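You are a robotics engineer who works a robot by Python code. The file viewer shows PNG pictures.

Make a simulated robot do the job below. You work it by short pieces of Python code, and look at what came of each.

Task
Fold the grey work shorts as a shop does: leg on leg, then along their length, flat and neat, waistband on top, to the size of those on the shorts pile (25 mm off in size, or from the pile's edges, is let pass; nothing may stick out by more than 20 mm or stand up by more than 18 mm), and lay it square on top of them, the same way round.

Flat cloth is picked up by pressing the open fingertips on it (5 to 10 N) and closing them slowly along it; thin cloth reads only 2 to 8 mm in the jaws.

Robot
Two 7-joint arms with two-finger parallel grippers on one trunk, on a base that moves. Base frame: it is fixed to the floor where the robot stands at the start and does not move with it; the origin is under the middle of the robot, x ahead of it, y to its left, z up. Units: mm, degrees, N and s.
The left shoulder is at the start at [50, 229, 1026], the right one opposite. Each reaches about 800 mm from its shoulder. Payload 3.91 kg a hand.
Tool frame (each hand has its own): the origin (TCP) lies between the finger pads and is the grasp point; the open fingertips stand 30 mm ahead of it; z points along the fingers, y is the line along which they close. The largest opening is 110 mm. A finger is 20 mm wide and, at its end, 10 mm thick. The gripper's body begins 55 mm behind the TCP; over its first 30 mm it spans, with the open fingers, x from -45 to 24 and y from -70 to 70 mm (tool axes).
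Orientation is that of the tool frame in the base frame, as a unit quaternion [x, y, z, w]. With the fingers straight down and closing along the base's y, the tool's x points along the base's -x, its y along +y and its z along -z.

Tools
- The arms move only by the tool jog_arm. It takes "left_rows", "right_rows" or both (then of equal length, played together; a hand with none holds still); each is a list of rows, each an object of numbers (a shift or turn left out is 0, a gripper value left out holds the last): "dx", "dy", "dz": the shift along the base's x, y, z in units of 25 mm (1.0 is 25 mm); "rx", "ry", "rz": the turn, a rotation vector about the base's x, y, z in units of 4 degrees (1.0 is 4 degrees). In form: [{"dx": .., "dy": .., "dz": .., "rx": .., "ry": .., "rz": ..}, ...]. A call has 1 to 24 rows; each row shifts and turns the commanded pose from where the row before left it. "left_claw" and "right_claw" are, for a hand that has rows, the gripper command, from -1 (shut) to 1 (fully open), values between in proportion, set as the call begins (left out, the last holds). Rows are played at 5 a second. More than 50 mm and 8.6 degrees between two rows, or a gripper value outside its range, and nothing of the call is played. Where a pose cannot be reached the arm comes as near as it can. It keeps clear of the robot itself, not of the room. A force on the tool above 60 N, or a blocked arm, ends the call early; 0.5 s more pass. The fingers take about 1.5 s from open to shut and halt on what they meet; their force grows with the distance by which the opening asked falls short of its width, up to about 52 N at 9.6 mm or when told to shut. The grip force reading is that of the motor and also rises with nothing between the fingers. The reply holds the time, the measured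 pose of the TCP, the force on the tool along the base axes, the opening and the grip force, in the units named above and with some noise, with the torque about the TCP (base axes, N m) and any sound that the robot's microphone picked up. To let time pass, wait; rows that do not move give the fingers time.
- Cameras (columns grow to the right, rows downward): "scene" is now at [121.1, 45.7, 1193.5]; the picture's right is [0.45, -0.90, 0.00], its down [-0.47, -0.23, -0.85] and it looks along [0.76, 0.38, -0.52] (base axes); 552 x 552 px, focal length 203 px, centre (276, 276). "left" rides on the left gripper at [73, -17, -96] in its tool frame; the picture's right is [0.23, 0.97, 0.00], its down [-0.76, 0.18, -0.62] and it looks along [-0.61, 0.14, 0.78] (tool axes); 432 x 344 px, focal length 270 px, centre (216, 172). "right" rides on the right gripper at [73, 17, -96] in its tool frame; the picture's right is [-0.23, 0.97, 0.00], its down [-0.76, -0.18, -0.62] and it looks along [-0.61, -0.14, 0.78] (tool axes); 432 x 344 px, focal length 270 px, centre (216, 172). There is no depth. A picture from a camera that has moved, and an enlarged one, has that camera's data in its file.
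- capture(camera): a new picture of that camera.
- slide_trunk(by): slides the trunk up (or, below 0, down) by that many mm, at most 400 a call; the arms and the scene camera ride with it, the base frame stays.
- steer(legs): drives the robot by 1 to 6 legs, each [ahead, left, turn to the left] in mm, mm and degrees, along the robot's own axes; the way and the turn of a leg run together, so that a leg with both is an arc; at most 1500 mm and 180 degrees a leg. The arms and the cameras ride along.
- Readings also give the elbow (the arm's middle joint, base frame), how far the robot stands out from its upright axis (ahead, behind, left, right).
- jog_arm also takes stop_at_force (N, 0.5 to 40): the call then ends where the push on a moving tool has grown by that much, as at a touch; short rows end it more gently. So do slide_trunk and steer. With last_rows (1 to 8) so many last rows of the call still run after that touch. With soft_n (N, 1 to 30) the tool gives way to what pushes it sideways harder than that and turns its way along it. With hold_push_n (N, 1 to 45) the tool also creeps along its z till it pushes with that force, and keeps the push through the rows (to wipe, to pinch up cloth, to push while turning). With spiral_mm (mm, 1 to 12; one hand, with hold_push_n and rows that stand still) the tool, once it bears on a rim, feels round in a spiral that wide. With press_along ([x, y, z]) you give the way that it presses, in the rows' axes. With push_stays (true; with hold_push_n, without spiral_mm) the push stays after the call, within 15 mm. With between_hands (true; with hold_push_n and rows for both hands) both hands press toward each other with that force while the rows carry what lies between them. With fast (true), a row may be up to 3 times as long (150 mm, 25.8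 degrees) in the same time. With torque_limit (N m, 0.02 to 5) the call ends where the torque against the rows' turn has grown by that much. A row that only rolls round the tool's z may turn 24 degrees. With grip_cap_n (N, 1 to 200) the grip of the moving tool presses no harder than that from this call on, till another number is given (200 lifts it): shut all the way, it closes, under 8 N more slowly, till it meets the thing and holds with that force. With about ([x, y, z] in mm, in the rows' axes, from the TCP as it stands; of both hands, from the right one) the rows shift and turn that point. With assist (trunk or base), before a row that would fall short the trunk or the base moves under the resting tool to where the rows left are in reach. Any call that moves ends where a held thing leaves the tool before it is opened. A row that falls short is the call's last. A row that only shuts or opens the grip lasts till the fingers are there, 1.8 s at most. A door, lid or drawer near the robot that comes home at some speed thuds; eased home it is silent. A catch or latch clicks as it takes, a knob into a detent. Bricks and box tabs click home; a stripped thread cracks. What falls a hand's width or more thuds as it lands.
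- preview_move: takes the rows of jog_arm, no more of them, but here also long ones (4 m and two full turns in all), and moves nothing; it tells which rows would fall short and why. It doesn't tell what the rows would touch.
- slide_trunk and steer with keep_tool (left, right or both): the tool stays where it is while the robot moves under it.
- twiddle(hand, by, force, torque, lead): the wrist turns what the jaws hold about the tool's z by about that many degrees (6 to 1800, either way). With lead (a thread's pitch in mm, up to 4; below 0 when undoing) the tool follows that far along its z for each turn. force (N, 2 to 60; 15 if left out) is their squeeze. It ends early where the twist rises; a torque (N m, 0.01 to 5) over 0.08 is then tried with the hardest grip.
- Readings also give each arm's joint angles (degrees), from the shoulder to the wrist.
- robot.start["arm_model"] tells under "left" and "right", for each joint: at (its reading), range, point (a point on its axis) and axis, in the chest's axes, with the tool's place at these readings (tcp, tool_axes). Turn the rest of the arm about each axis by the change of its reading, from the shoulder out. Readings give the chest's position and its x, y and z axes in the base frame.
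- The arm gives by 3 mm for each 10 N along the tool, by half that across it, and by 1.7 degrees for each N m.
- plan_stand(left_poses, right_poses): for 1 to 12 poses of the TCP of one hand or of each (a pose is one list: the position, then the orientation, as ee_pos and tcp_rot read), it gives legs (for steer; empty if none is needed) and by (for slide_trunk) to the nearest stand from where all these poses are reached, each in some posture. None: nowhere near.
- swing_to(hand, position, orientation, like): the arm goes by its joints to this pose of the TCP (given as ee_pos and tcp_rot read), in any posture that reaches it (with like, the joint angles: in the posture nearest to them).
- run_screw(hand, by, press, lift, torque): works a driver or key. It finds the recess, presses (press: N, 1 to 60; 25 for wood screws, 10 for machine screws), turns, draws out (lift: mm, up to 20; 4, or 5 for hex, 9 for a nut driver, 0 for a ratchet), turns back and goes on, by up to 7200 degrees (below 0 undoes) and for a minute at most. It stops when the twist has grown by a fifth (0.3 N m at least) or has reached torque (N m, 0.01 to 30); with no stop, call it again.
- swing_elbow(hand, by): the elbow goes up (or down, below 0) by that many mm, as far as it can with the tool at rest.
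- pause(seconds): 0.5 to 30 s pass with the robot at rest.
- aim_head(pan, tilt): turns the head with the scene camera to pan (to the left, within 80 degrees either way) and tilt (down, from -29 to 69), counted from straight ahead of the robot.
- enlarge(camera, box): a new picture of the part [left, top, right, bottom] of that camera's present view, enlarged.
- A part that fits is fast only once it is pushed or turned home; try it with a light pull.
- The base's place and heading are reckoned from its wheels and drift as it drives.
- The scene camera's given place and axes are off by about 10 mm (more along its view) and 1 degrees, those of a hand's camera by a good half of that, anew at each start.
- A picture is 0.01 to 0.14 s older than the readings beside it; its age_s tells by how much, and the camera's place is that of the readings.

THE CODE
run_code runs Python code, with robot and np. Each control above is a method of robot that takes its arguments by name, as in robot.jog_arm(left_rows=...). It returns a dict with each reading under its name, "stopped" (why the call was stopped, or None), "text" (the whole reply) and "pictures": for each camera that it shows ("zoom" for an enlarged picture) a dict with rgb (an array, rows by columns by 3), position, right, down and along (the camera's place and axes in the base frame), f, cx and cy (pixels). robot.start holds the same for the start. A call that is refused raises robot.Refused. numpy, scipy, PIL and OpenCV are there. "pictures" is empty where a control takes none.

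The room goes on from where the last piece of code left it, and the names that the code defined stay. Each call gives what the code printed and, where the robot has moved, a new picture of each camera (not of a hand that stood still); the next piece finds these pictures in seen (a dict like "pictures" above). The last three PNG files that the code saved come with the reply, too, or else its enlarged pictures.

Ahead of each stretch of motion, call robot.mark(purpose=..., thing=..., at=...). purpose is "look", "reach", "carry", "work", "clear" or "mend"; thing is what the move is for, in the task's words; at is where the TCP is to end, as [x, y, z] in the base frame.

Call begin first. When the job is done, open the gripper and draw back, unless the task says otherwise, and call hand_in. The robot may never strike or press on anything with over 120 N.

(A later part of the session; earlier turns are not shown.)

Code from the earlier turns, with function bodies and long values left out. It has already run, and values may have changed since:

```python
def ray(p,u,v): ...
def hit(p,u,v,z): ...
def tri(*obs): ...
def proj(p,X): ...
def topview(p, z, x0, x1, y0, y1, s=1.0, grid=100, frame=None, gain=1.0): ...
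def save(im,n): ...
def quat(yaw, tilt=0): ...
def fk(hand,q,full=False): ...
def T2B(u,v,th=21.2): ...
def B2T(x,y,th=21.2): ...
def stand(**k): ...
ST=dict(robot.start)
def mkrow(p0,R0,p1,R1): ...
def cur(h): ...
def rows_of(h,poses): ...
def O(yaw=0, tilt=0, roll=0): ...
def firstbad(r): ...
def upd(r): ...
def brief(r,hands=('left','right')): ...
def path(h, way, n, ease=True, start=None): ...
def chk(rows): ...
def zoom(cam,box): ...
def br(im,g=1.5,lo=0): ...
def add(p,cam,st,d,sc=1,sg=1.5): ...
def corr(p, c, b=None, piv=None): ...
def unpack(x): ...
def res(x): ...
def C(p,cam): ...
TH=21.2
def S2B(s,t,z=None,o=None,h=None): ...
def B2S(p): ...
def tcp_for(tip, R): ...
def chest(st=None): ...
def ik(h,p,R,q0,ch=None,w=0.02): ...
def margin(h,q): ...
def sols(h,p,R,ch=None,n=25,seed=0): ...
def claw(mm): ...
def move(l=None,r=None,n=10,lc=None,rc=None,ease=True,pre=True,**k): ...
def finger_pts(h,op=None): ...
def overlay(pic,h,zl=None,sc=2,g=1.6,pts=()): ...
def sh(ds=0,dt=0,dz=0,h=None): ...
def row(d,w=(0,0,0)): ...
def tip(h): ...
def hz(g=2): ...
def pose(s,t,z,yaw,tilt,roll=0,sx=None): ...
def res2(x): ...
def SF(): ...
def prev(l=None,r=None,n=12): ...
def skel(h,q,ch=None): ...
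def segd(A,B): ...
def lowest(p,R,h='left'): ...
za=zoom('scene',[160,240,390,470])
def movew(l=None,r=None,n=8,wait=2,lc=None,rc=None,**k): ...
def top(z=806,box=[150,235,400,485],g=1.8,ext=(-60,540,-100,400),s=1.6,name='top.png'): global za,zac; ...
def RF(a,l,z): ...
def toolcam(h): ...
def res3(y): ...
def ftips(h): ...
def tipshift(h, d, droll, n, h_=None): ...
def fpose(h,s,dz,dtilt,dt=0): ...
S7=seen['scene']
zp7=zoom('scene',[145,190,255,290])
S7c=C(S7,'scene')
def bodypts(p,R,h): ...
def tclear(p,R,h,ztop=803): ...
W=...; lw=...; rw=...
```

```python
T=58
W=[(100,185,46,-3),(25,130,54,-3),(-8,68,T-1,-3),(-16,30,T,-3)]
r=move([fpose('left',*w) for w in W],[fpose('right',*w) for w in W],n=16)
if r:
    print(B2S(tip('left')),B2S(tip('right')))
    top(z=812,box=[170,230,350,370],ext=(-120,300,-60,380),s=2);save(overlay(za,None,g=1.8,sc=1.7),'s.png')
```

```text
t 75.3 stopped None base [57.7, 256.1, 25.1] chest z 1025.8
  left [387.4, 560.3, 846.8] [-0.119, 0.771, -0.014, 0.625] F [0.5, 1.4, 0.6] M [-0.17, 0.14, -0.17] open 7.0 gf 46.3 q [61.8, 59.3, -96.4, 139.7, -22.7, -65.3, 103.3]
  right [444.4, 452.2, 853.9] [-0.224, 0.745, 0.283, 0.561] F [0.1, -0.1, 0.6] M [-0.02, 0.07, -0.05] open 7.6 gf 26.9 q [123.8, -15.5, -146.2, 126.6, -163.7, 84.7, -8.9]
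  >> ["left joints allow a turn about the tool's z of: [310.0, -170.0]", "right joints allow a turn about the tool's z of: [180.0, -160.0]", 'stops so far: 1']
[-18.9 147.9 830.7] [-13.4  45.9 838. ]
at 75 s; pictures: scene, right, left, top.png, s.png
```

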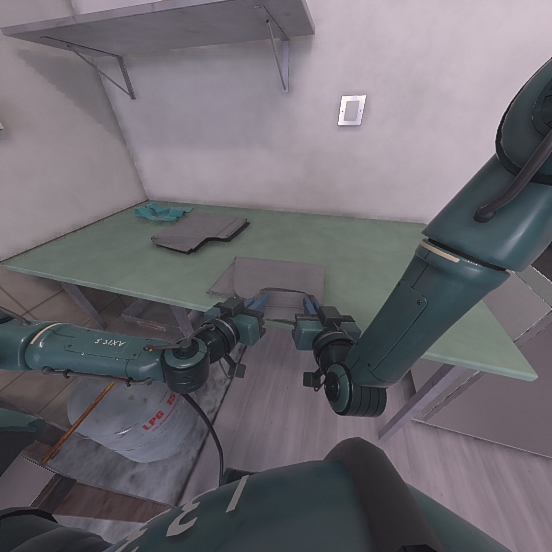

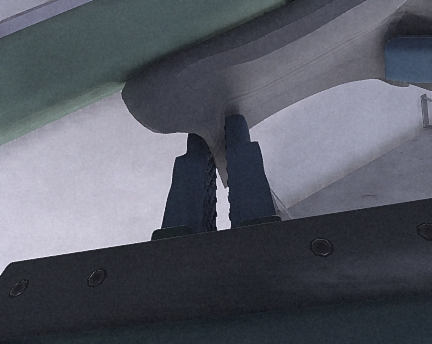

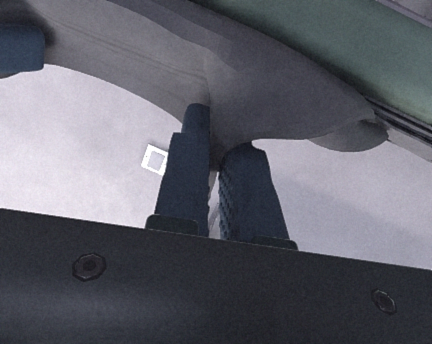

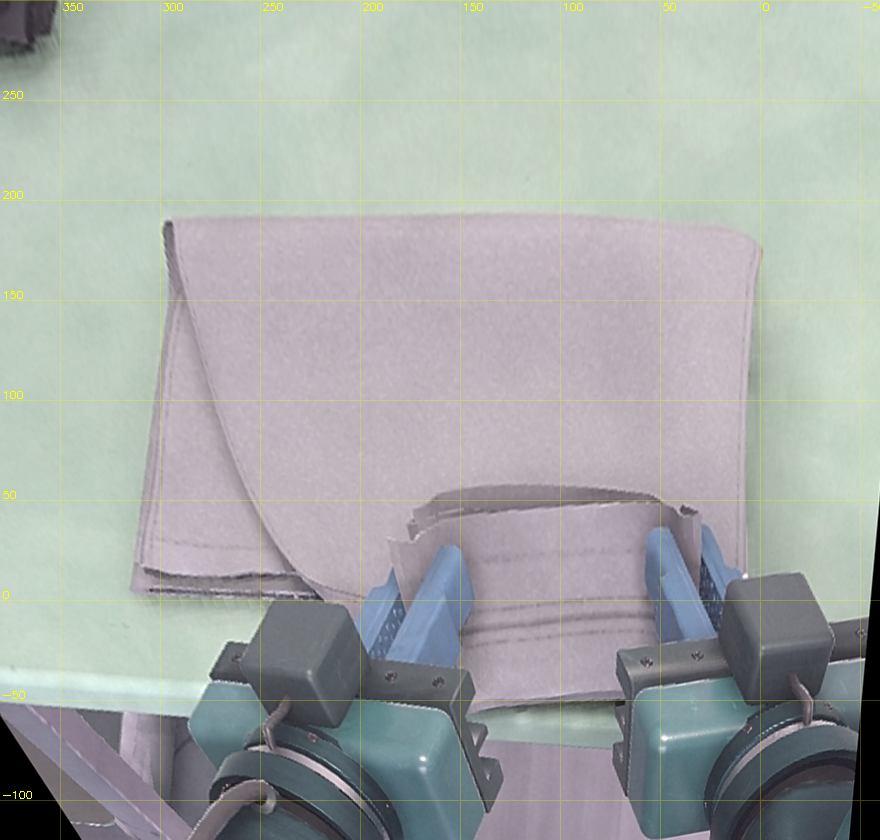

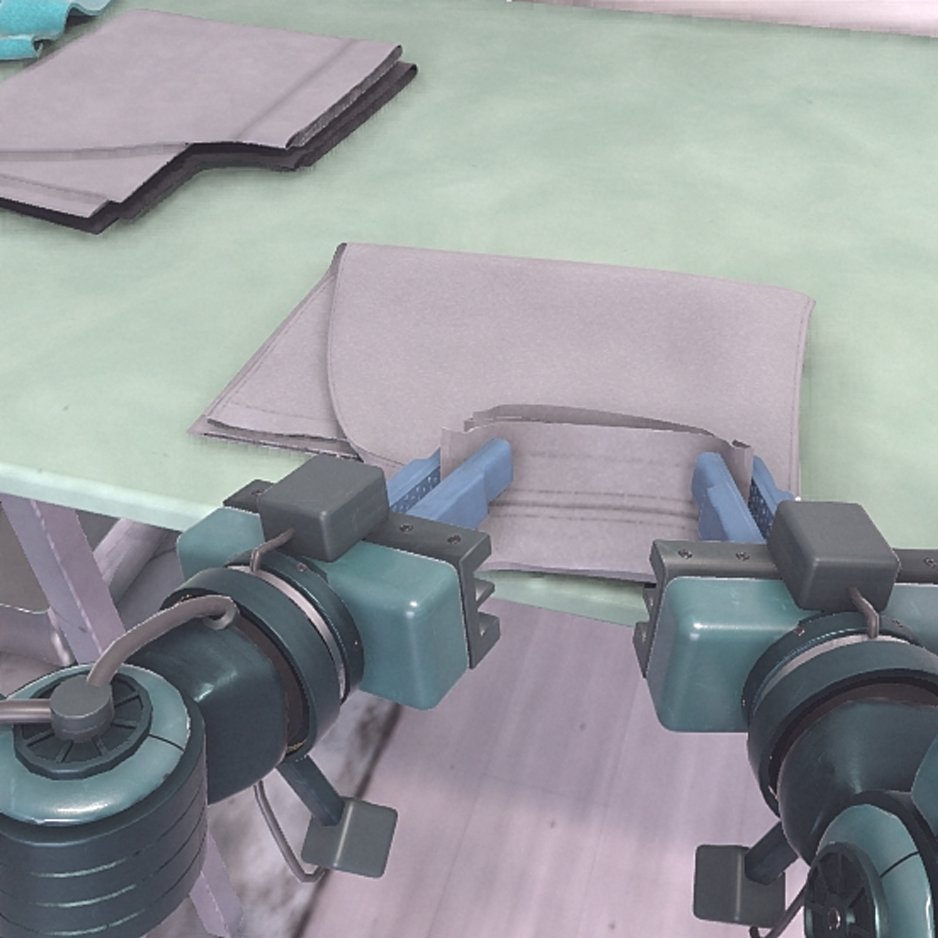

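```python
robot.mark(purpose="mend",thing="grey work shorts: set the fold to the pile's length",at=np.round(fpose('right',6,22,58,-3)[0]).tolist())
W=[(-6,68,57,-3),(30,135,53,-3),(100,195,46,-3),(175,212,39,-3)]
r=move([fpose('left',*w) for w in W],[fpose('right',*w) for w in W],n=14)
if r:
    top(z=806,box=[170,190,350,370],ext=(-120,300,-60,380),s=2);save(overlay(za,None,g=1.8,sc=1.7),'s.png')
```

```text
t 78.6 stopped None base [57.7, 256.1, 25.1] chest z 1025.5
  left [568.4, 645.1, 1036.1] [-0.162, 0.851, -0.051, 0.496] F [0.3, 0.8, -0.6] M [-0.1, 0.12, -0.12] open 7.0 gf 46.1 q [98.6, 42.2, -82.7, 95.6, 60.2, -54.2, 60.2]
  right [623.2, 535.3, 1043.4] [-0.215, 0.837, 0.261, 0.431] F [-0.2, 0.5, -0.6] M [-0.02, -0.03, -0.06] open 7.6 gf 25.8 q [128.4, 10.9, -124.5, 83.7, -108.5, 33.8, -89.0]
  >> ["left joints allow a turn about the tool's z of: [260.0, -180.0]", "right joints allow a turn about the tool's z of: [310.0, -90.0]", 'stops so far: 1']
at 79 s; pictures: scene, right, left, top.png, s.png
```

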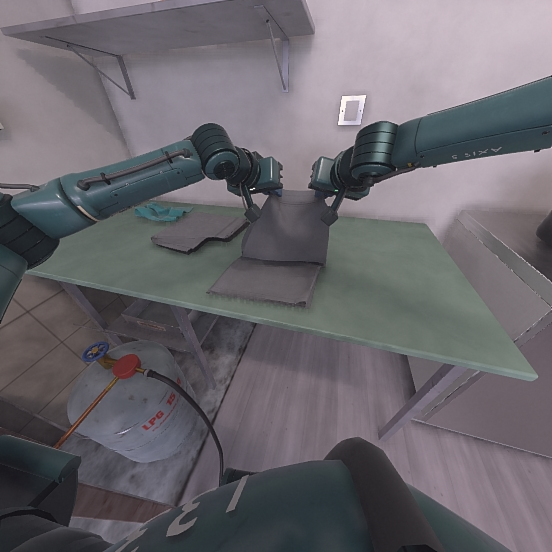

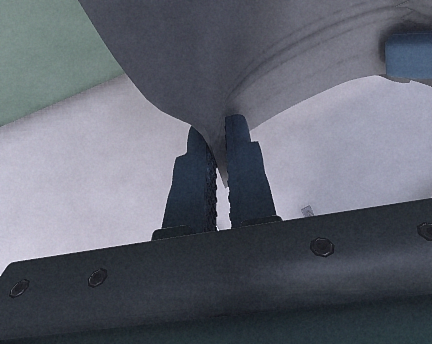

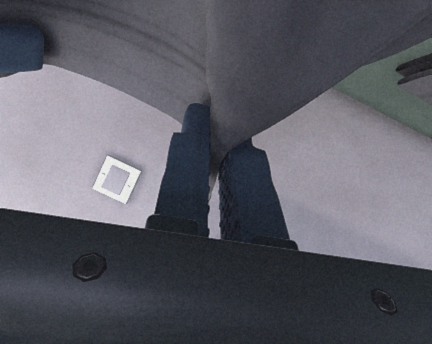

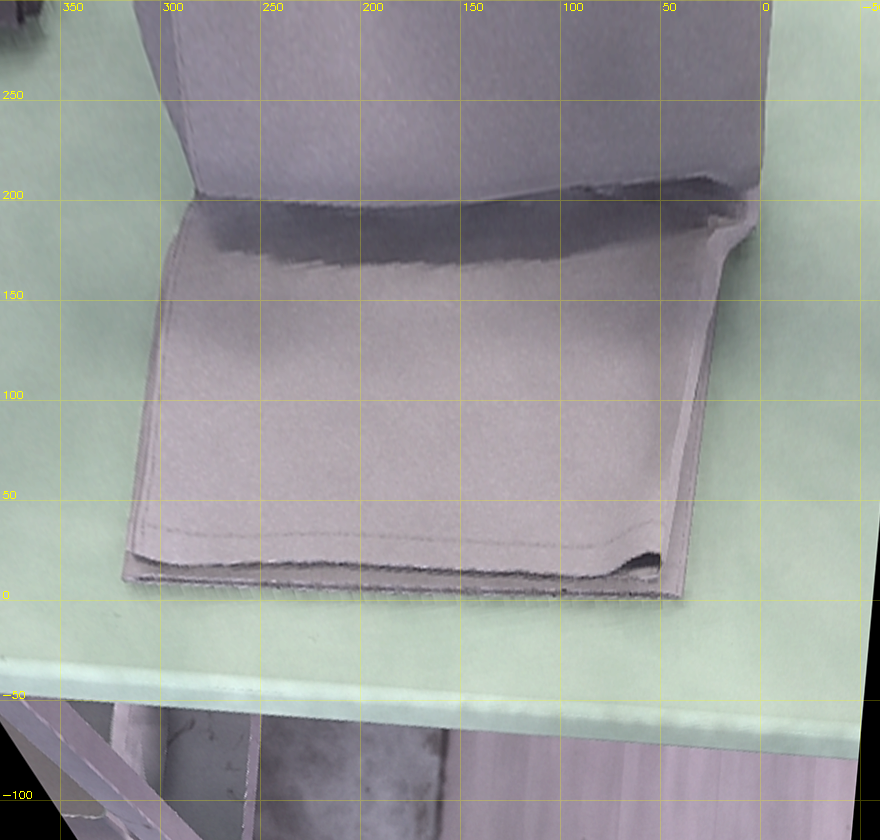

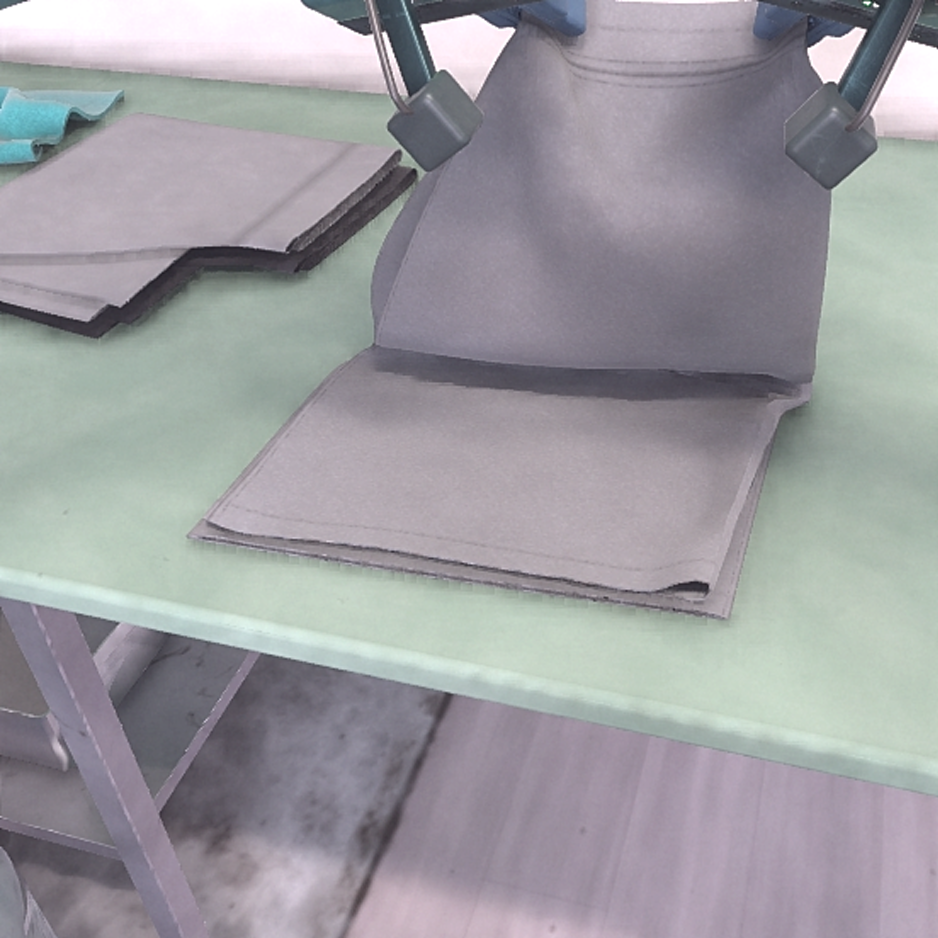

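```python
W=[(205,236,37,-3),(238,214,35,-3)]
r=move([fpose('left',*w) for w in W],[fpose('right',*w) for w in W],n=6)
if r:
    top(z=806,box=[170,190,350,370],ext=(-120,300,-60,380),s=2);save(overlay(za,None,g=1.8,sc=1.7),'s.png')
```

```text
t 81.0 stopped None base [57.7, 256.1, 25.1] chest z 1025.5
  left [626.2, 672.5, 1038.6] [-0.174, 0.866, -0.061, 0.465] F [0.6, 0.7, -0.7] M [-0.07, 0.1, -0.13] open 7.0 gf 46.6 q [98.1, 32.1, -80.8, 73.8, 70.4, -53.2, 45.4]
  right [682.4, 563.5, 1045.9] [-0.215, 0.855, 0.254, 0.398] F [-0.2, 0.5, -0.6] M [-0.03, -0.01, -0.04] open 7.6 gf 26.2 q [118.2, 5.6, -118.2, 59.1, -87.0, 36.1, -120.0]
  >> ["left joints allow a turn about the tool's z of: [220.0, -130.0]", "right joints allow a turn about the tool's z of: [300.0, -50.0]", 'stops so far: 1']
at 81 s; pictures: scene, right, left, top.png, s.png
```

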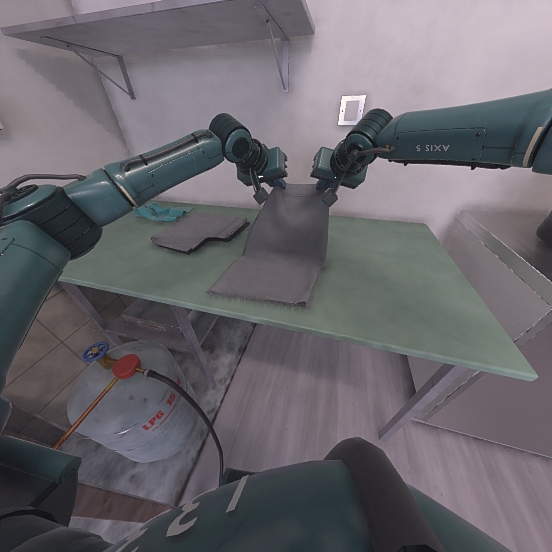

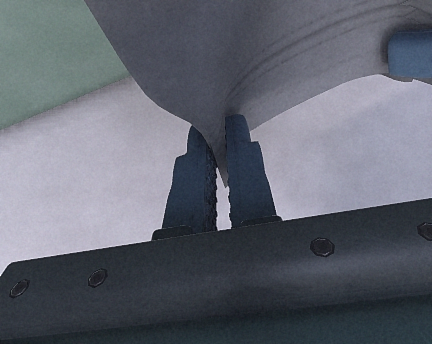

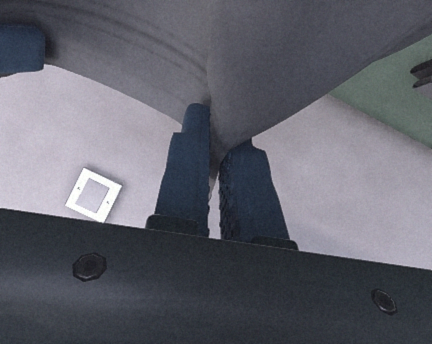

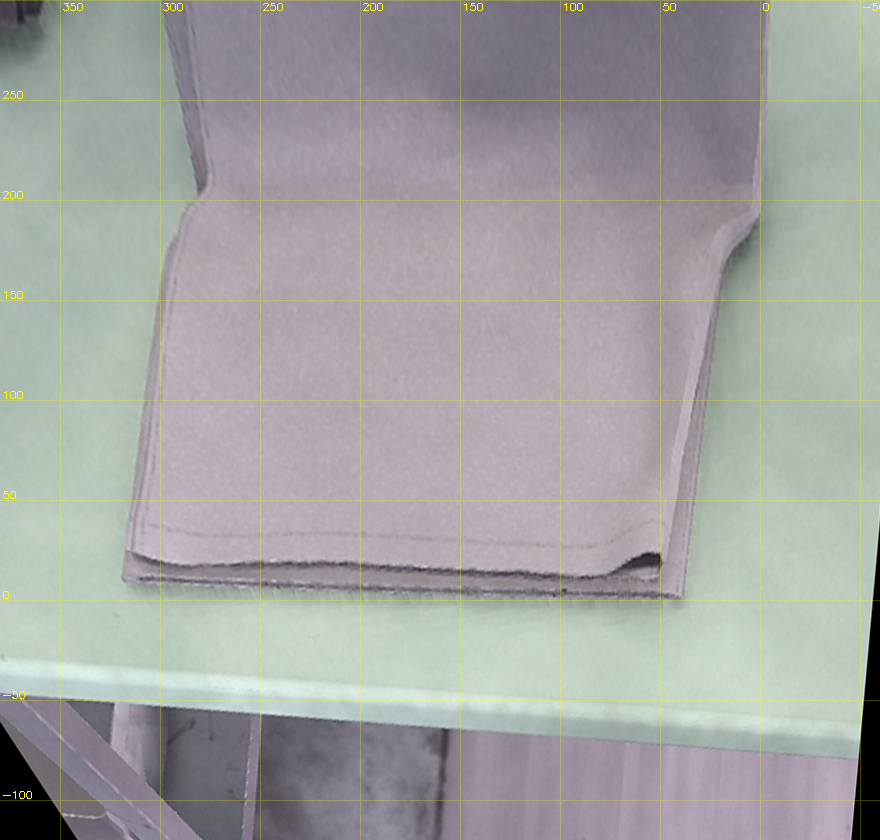

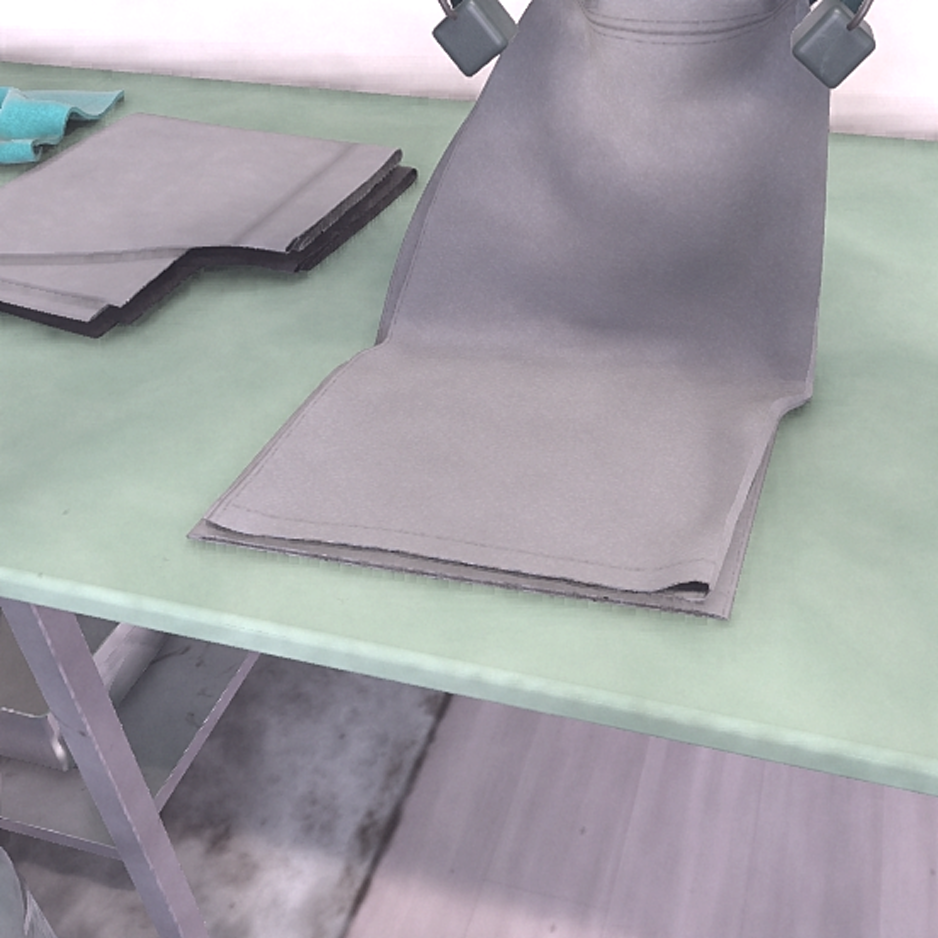

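```python
robot.mark(purpose="work",thing="grey work shorts: fold along their length, waistband on top",at=np.round(fpose('right',12,24,58,-3)[0]).tolist())
W=[(195,200,38,-3),(130,162,45,-3),(72,108,52,-3),(34,58,57,-3),(20,28,58,-3)]
lw=[fpose('left',*w) for w in W];rw=[fpose('right',*w) for w in W]
print(min(round(tclear(*q,'left')) for q in path('left',lw,30)),min(round(tclear(*q,'right')) for q in path('right',rw,30)))
r=move(lw,rw,n=16)
if r:
    top(z=812,box=[170,210,350,370],ext=(-120,300,-60,380),s=2);save(overlay(za,None,g=1.8,sc=1.7),'s.png')
```

```text
18 11
NOT RUN right hand would fall short: row 15 (row 15: joint 3, 5 at its end (1 is at the shoulder); short by 15.0 mm and 1.0 degrees; another posture of the arm reaches the last pose; with assist the robot looks for a place from which the rows are in reach)
at 81 s; pictures: scene
```

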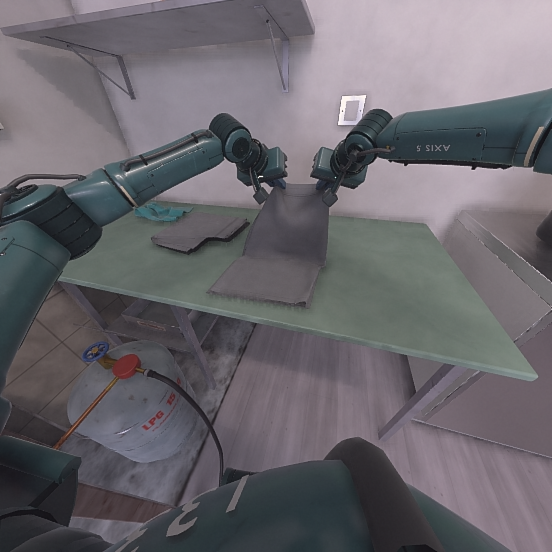

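```python
W=[(195,200,37,-3),(130,162,42,-3),(72,108,47,-3),(34,58,51,-3),(20,28,52,-3)]
lw=[fpose('left',*w) for w in W];rw=[fpose('right',*w) for w in W]
print(min(round(tclear(*q,'left')) for q in path('left',lw,30)),min(round(tclear(*q,'right')) for q in path('right',rw,30)))
r=move(lw,rw,n=16)
if r:
    top(z=812,box=[170,210,350,370],ext=(-120,300,-60,380),s=2);save(overlay(za,None,g=1.8,sc=1.7),'s.png')
```

```text
25 18
t 85.2 stopped None base [57.7, 256.1, 25.1] chest z 1025.7
  left [422.3, 576.4, 848.0] [-0.137, 0.801, -0.024, 0.583] F [0.8, 1.6, 0.8] M [-0.17, 0.05, -0.19] open 7.0 gf 46.8 q [65.8, 57.4, -91.3, 134.0, -6.7, -60.2, 98.6]
  right [477.6, 467.5, 854.4] [-0.221, 0.777, 0.275, 0.521] F [0.1, 0.5, 0.1] M [0.06, 0.0, -0.03] open 7.6 gf 26.0 q [126.0, -11.0, -146.8, 121.5, -164.0, 70.4, -10.5]
  >> ["left joints allow a turn about the tool's z of: [310.0, -170.0]", "right joints allow a turn about the tool's z of: [180.0, -160.0]", 'stops so far: 1']
at 85 s; pictures: scene, right, left, top.png, s.png
```

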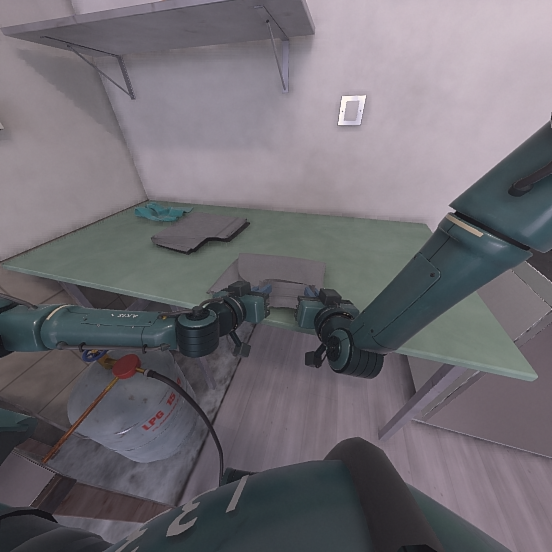

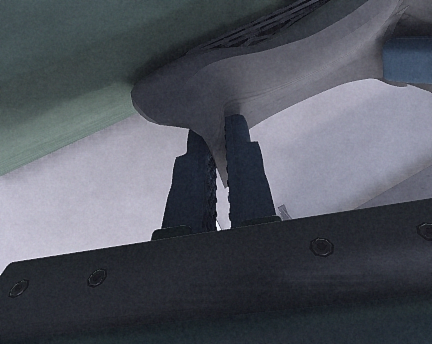

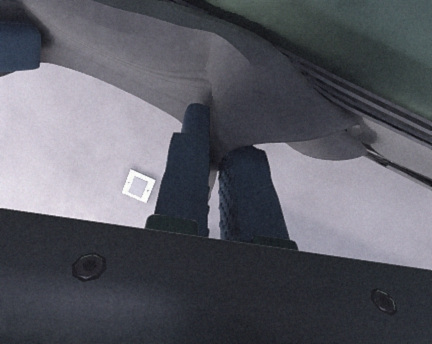

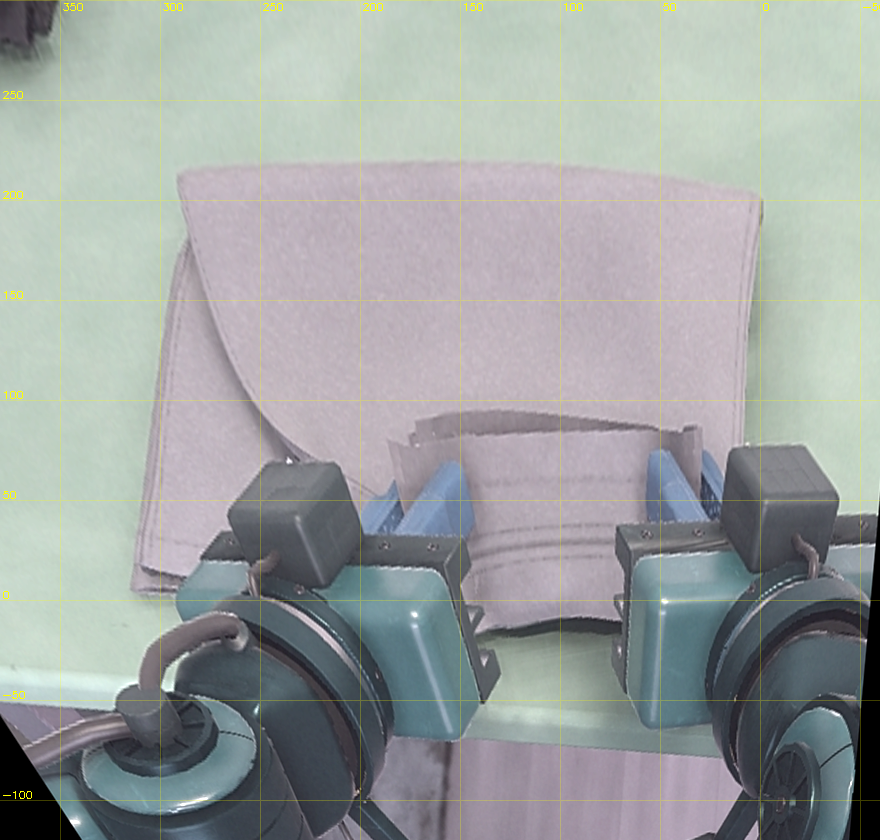

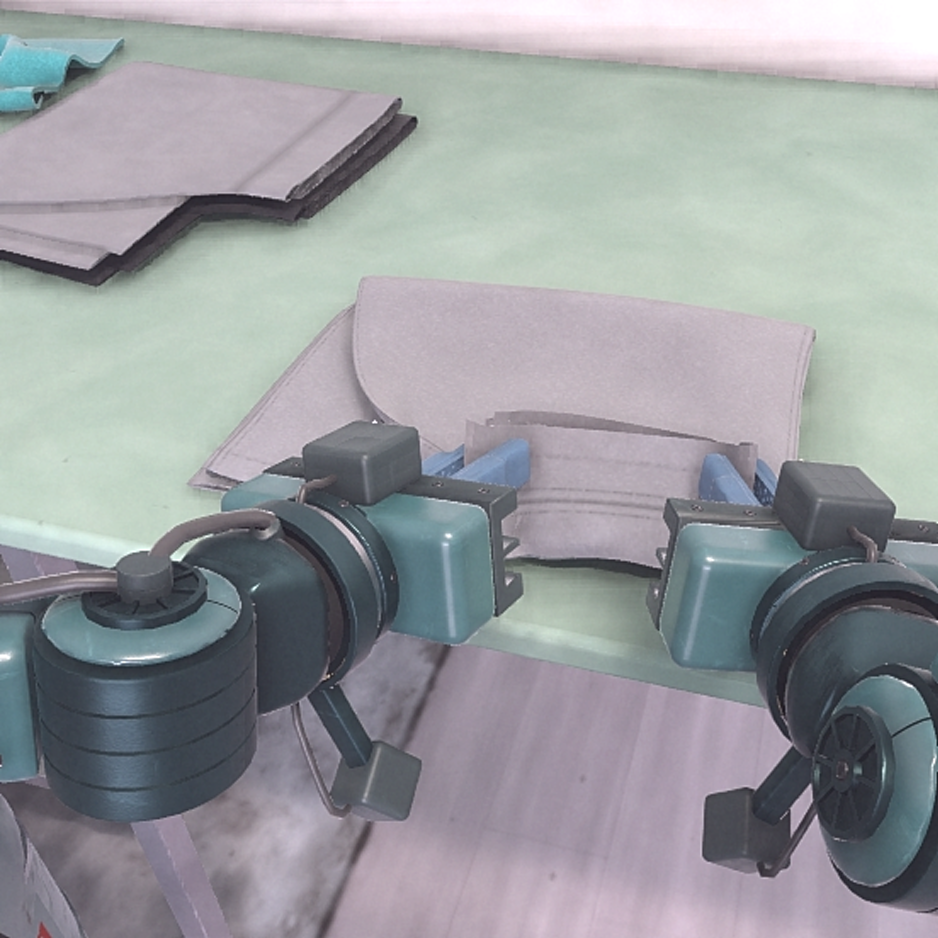

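```python
robot.mark(purpose="clear",thing="waistband of the grey work shorts",at=np.round(fpose('right',-30,50,42,-3)[0]).tolist())
W=[(0,34,49,-3),(-25,44,45,-3)]
r=movew([fpose('left',*w) for w in W],[fpose('right',*w) for w in W],n=6,wait=2,lc=22,rc=22)
if r:
    top(z=812,box=[170,210,350,370],ext=(-120,300,-60,380),s=2);save(overlay(za,None,g=1.8,sc=1.7),'s.png')
```

```text
t 87.5 stopped None base [57.7, 256.1, 25.1] chest z 1026.2
  left [383.7, 558.6, 865.1] [-0.149, 0.828, -0.039, 0.539] F [0.5, 1.7, 0.0] M [-0.12, 0.14, -0.24] open 22.1 gf 0.1 q [69.0, 60.4, -90.1, 143.3, 5.0, -65.9, 95.7]
  right [440.5, 449.2, 873.5] [-0.22, 0.81, 0.265, 0.474] F [0.0, 0.1, -0.3] M [0.0, -0.01, -0.03] open 21.6 gf 0.6 q [128.0, -2.6, -137.0, 129.5, -156.6, 69.3, -20.1]
  >> ["left joints allow a turn about the tool's z of: [310.0, -160.0]", "right joints allow a turn about the tool's z of: [230.0, -50.0]", 'stops so far: 1']
at 88 s; pictures: scene, right, left, top.png, s.png
```

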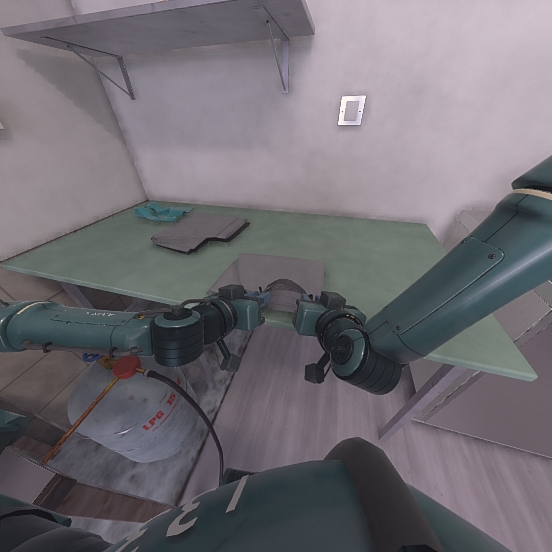

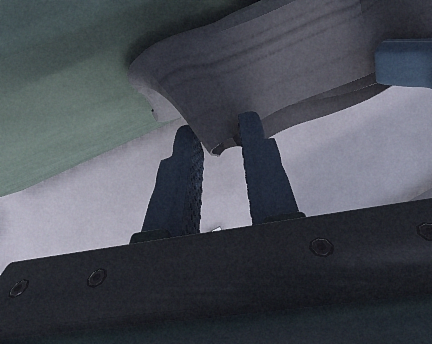

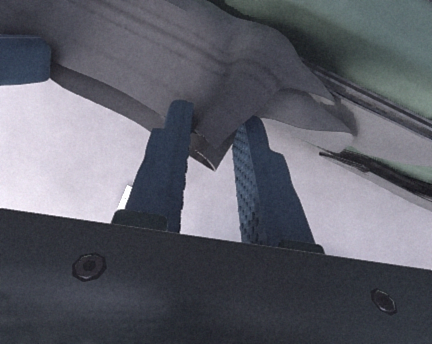

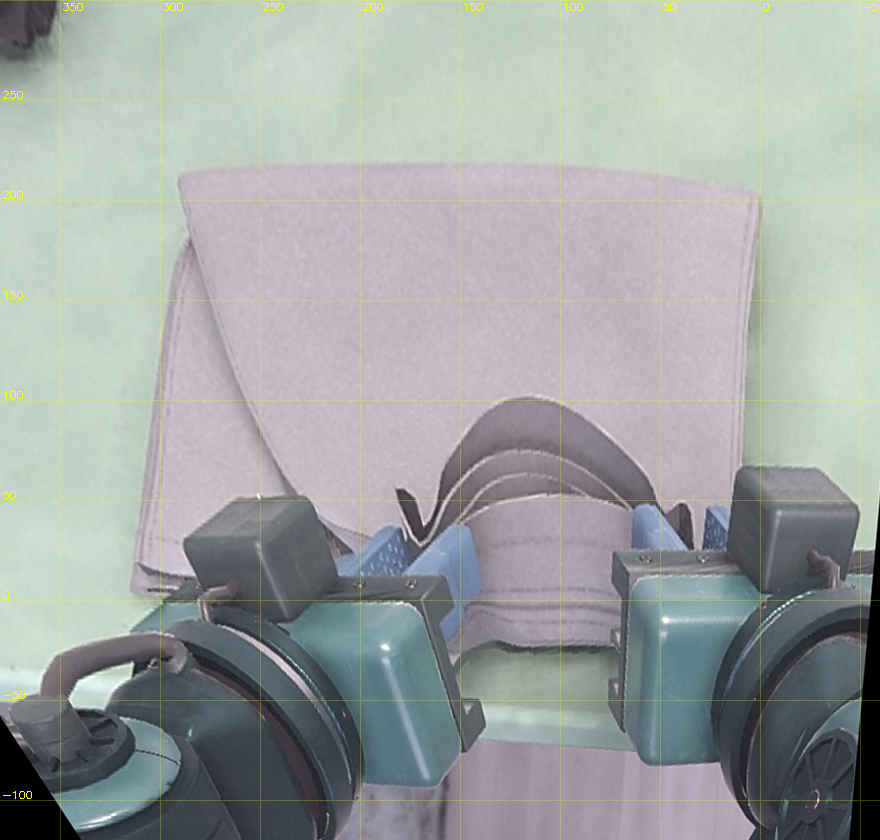

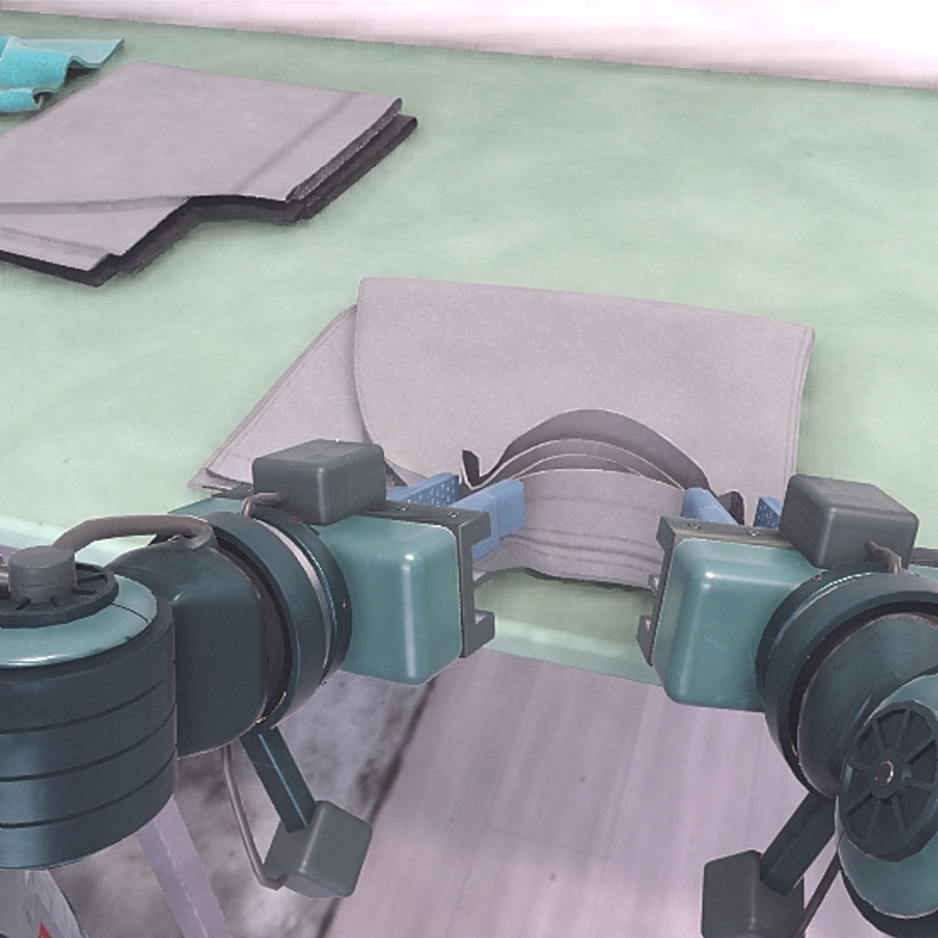

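```python
hz(3.0)
zb=zoom('scene',[245,265,325,325]);save(overlay(zb,None,g=2,sc=1.7),'s.png')
Lc,Rc,Sc_=C(seen['left'],'left'),C(seen['right'],'right'),C(za,'scene')
for h,c,q,qs in (('left',Lc,(216,169),(473/1.7,480/1.7)),('right',Rc,(213,154),(728/1.7,520/1.7))):
    X,e=tri((c,*q),(Sc_,*qs));p,R=cur(h);print(h,B2S(X),e,'in tool',R.inv().apply(X-p))
```

```text
left [-27.3 155.6 871.4] [3.8, 3.8] in tool [-15.03   1.05  16.  ]
right [-29.3  39.  867.6] [3.5, 3.5] in tool [-0.8  -0.35 15.95]
at 88 s; pictures: l.png, r.png, s.png
```

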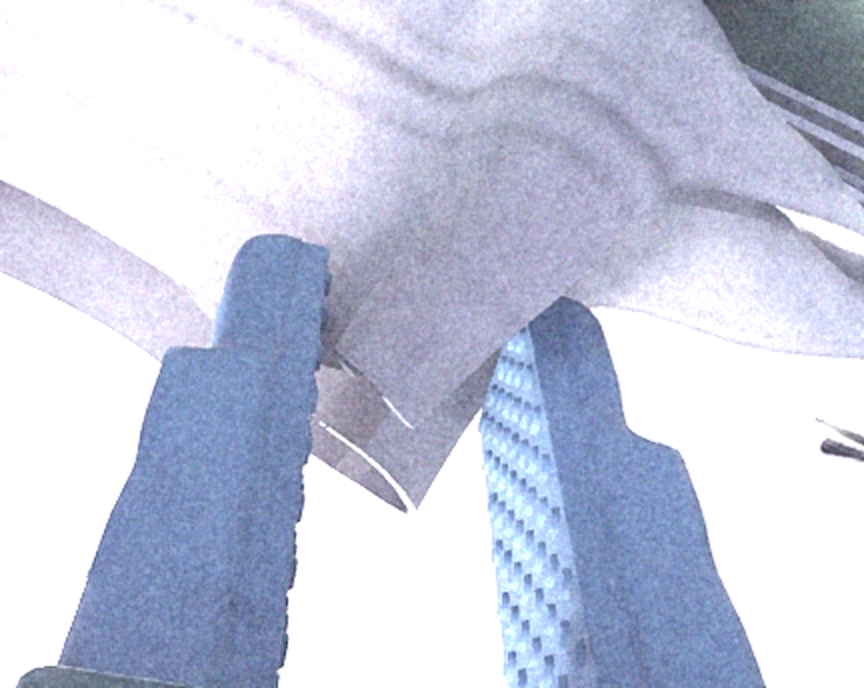

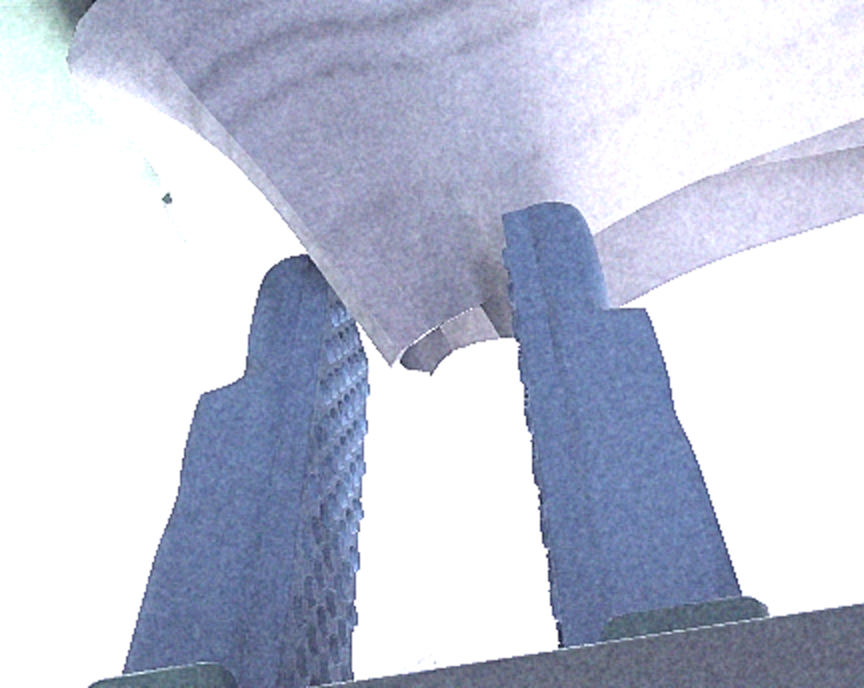

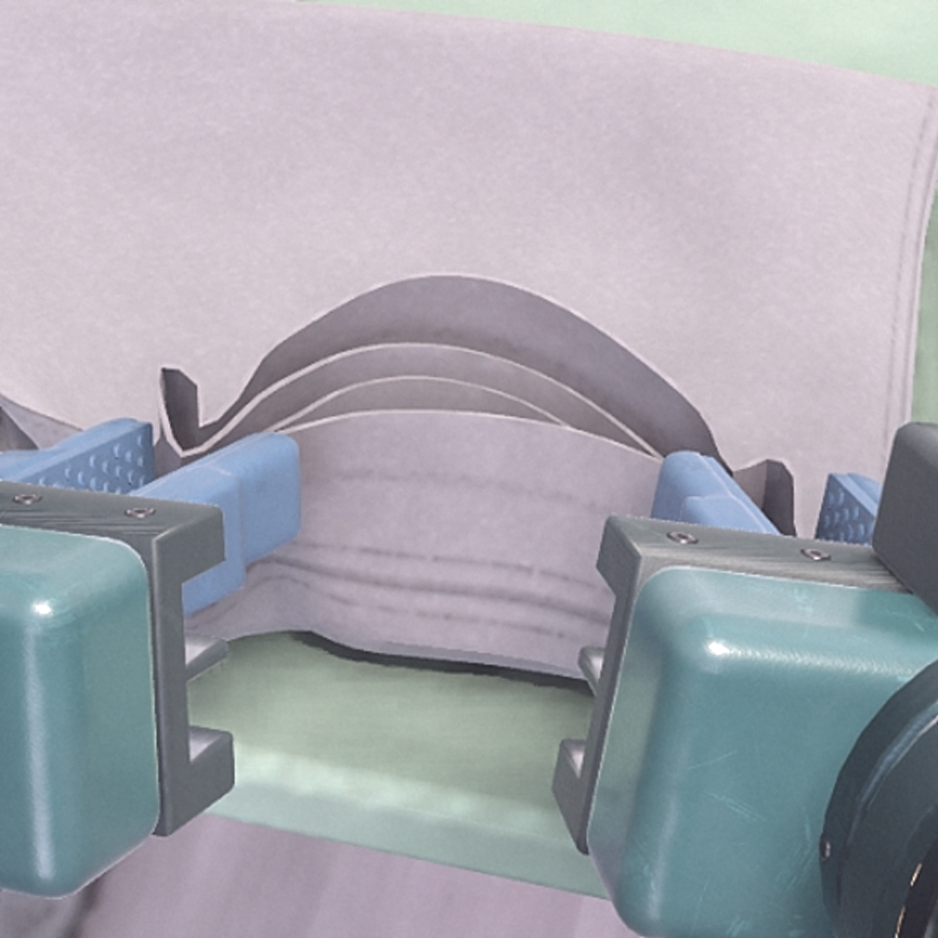

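```python
for Tl,Tr in ((50,45),(47,42),(40,40),(30,30),(20,20)):
    lw=[fpose('left',-25,41,45,2),fpose('left',-42,29,(45+Tl)/2,9),fpose('left',-52,11,Tl,14),fpose('left',-75,16,Tl,24)]
    rw=[fpose('right',-25,39,45,-8),fpose('right',-42,27,(45+Tr)/2,-14),fpose('right',-52,9,Tr,-18),fpose('right',-75,14,Tr,-28)]
    print(Tl,Tr,min(round(tclear(*q,'left')) for q in path('left',lw,12)),min(round(tclear(*q,'right')) for q in path('right',rw,12)),prev(lw,rw,12)[:330])
```

```text
50 45 44 37 left hand would fall short: row 4, 5, 9, 10, 11, 12 (row 4: joint 4 at its end (1 is at the shoulder); short by 9.0 mm and 1.0 degrees; the last pose is in reach with the trunk moved by 50.0 mm; with assist the robot looks for a place from which the rows are in reach)
47 42 44 37 left hand would fall short: row 4, 5, 8, 9, 10, 11, 12 (row 4: joint 4 at its end (1 is at the shoulder); short by 9.0 mm and 0.0 degrees; the last pose is in reach with the trunk moved by 50.0 mm; with assist the robot looks for a place from which the rows are in reach)
40 40 45 37 left hand would fall short: row 4, 5, 8, 9, 10, 11, 12 (row 4: joint 4 at its end (1 is at the shoulder); short by 8.0 mm and 1.0 degrees; the last pose is in reach with the trunk moved by 100.0 mm; with assist the robot looks for a place from which the rows are in reach)
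30 30 45 37 left hand would fall short: row 5, 10, 11, 12 (row 5: joint 4 at its end (1 is at the shoulder); short by 6.0 mm and 2.0 degrees; the last pose is in reach with the trunk moved by 50.0 mm; with assist the robot looks for a place from which the rows are in reach)
20 20 45 46 every row is in reach
at 88 s; pictures: scene
```

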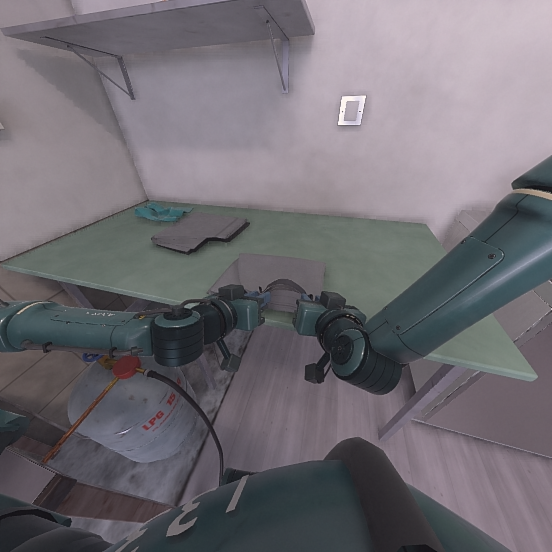

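```python
robot.mark(purpose="work",thing="waistband of the grey work shorts: lay it flat",at=np.round(fpose('right',-52,9,48,-18)[0]).tolist())
r=move([fpose('left',-22,42,45,2)],[fpose('right',-22,39,45,-7)],n=4,lc=0,rc=0)
if r:
    r=upd(robot.steer(legs=[[-45,0,0]],keep_tool='both'));brief(r)
    print(B2S(tip('left')),B2S(tip('right')))
    zb=zoom('scene',[240,250,330,330]);save(overlay(zb,None,g=2,sc=1.7),'s.png')
```

```text
t 88.9 stopped None base [57.7, 256.1, 25.1] chest z 1026.2
  left [385.3, 562.2, 864.1] [-0.146, 0.829, -0.043, 0.538] F [3.2, -4.2, -0.2] M [-0.16, 0.11, -0.33] open 5.0 gf 51.7 q [68.9, 61.4, -89.9, 142.7, 5.2, -63.7, 95.4]
  right [443.5, 449.3, 867.9] [-0.22, 0.809, 0.274, 0.47] F [-2.7, 5.4, 0.5] M [0.08, 0.01, 0.11] open 3.1 gf 51.9 q [126.7, -2.0, -138.1, 129.2, -159.2, 69.2, -19.3]
  >> ["left joints allow a turn about the tool's z of: [300.0, -160.0]", "right joints allow a turn about the tool's z of: [220.0, -170.0]", 'stops so far: 1']
t 90.5 stopped None base [11.9, 236.1, 25.0] chest z 1025.3
  left [385.1, 561.9, 864.0] [-0.147, 0.829, -0.042, 0.538] F [2.7, -3.4, -0.1] M [-0.18, 0.13, -0.33] open 5.0 gf 52.0 q [72.6, 58.5, -90.0, 133.9, 9.6, -58.1, 93.7]
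  right [442.2, 449.3, 867.7] [-0.22, 0.81, 0.273, 0.47] F [-2.5, 5.0, 0.4] M [0.07, 0.01, 0.07] open 3.1 gf 52.3 q [125.5, 0.2, -140.3, 121.6, -161.3, 61.3, -21.9]
  >> ['stops so far: 1']
[-24.5 150.1 842.7] [-20.8  44.5 846.6]
at 91 s; pictures: scene, right, left, s.png
```

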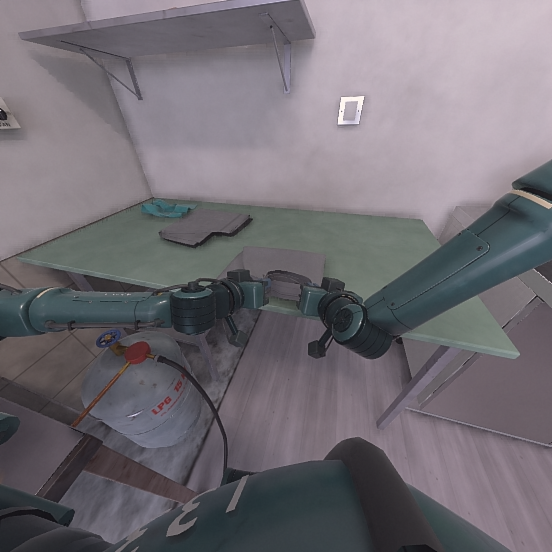

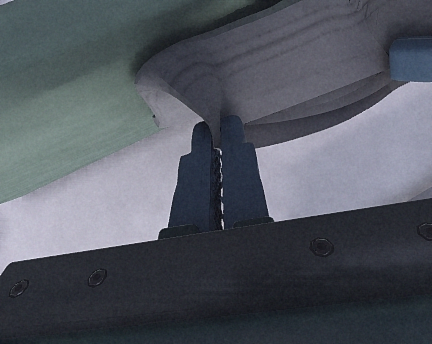

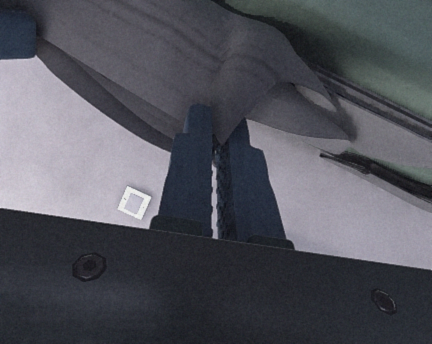

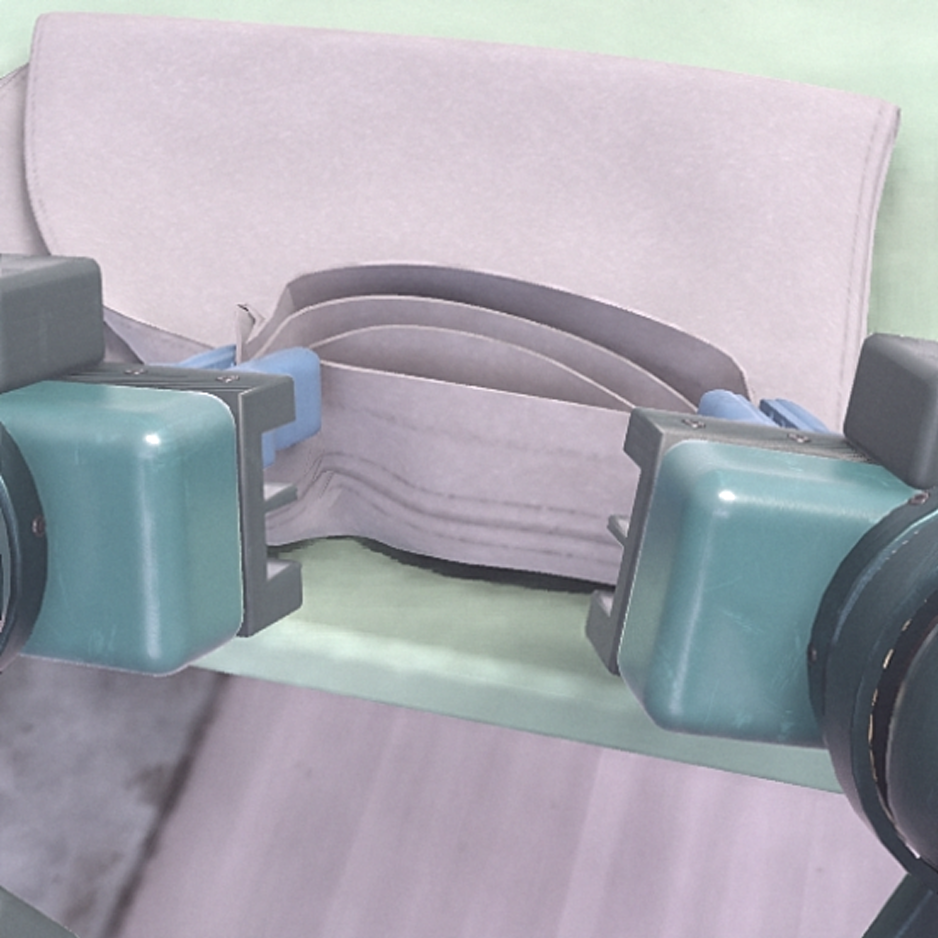

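```python
lw=[fpose('left',-41,31,46,0.5),fpose('left',-54,13,47,0.5)]
rw=[fpose('right',-41,29,45,-5.5),fpose('right',-54,11,45,-5.5)]
r=move(lw,rw,n=6)
if r:
    top(z=810,box=[180,210,350,360],ext=(-140,280,-60,380),s=2);zb=zoom('scene',[235,250,335,340]);save(overlay(zb,None,g=2,sc=1.7),'s.png')
```

```text
t 92.2 stopped None base [11.8, 236.1, 25.0] chest z 1024.5
  left [356.7, 547.9, 835.1] [-0.145, 0.821, -0.04, 0.551] F [2.4, -1.9, -0.2] M [-0.16, 0.06, -0.29] open 5.0 gf 52.3 q [65.0, 59.5, -92.0, 137.8, -3.2, -61.0, 98.3]
  right [414.5, 436.4, 841.4] [-0.221, 0.808, 0.273, 0.472] F [-0.8, 4.0, 1.8] M [0.05, -0.03, 0.05] open 3.1 gf 51.5 q [119.2, 0.1, -138.7, 125.2, -163.5, 70.7, -23.0]
  >> ["left joints allow a turn about the tool's z of: [310.0, -170.0]", "right joints allow a turn about the tool's z of: [200.0, -160.0]", 'stops so far: 1']
at 92 s; pictures: scene, right, left, top.png, s.png
```

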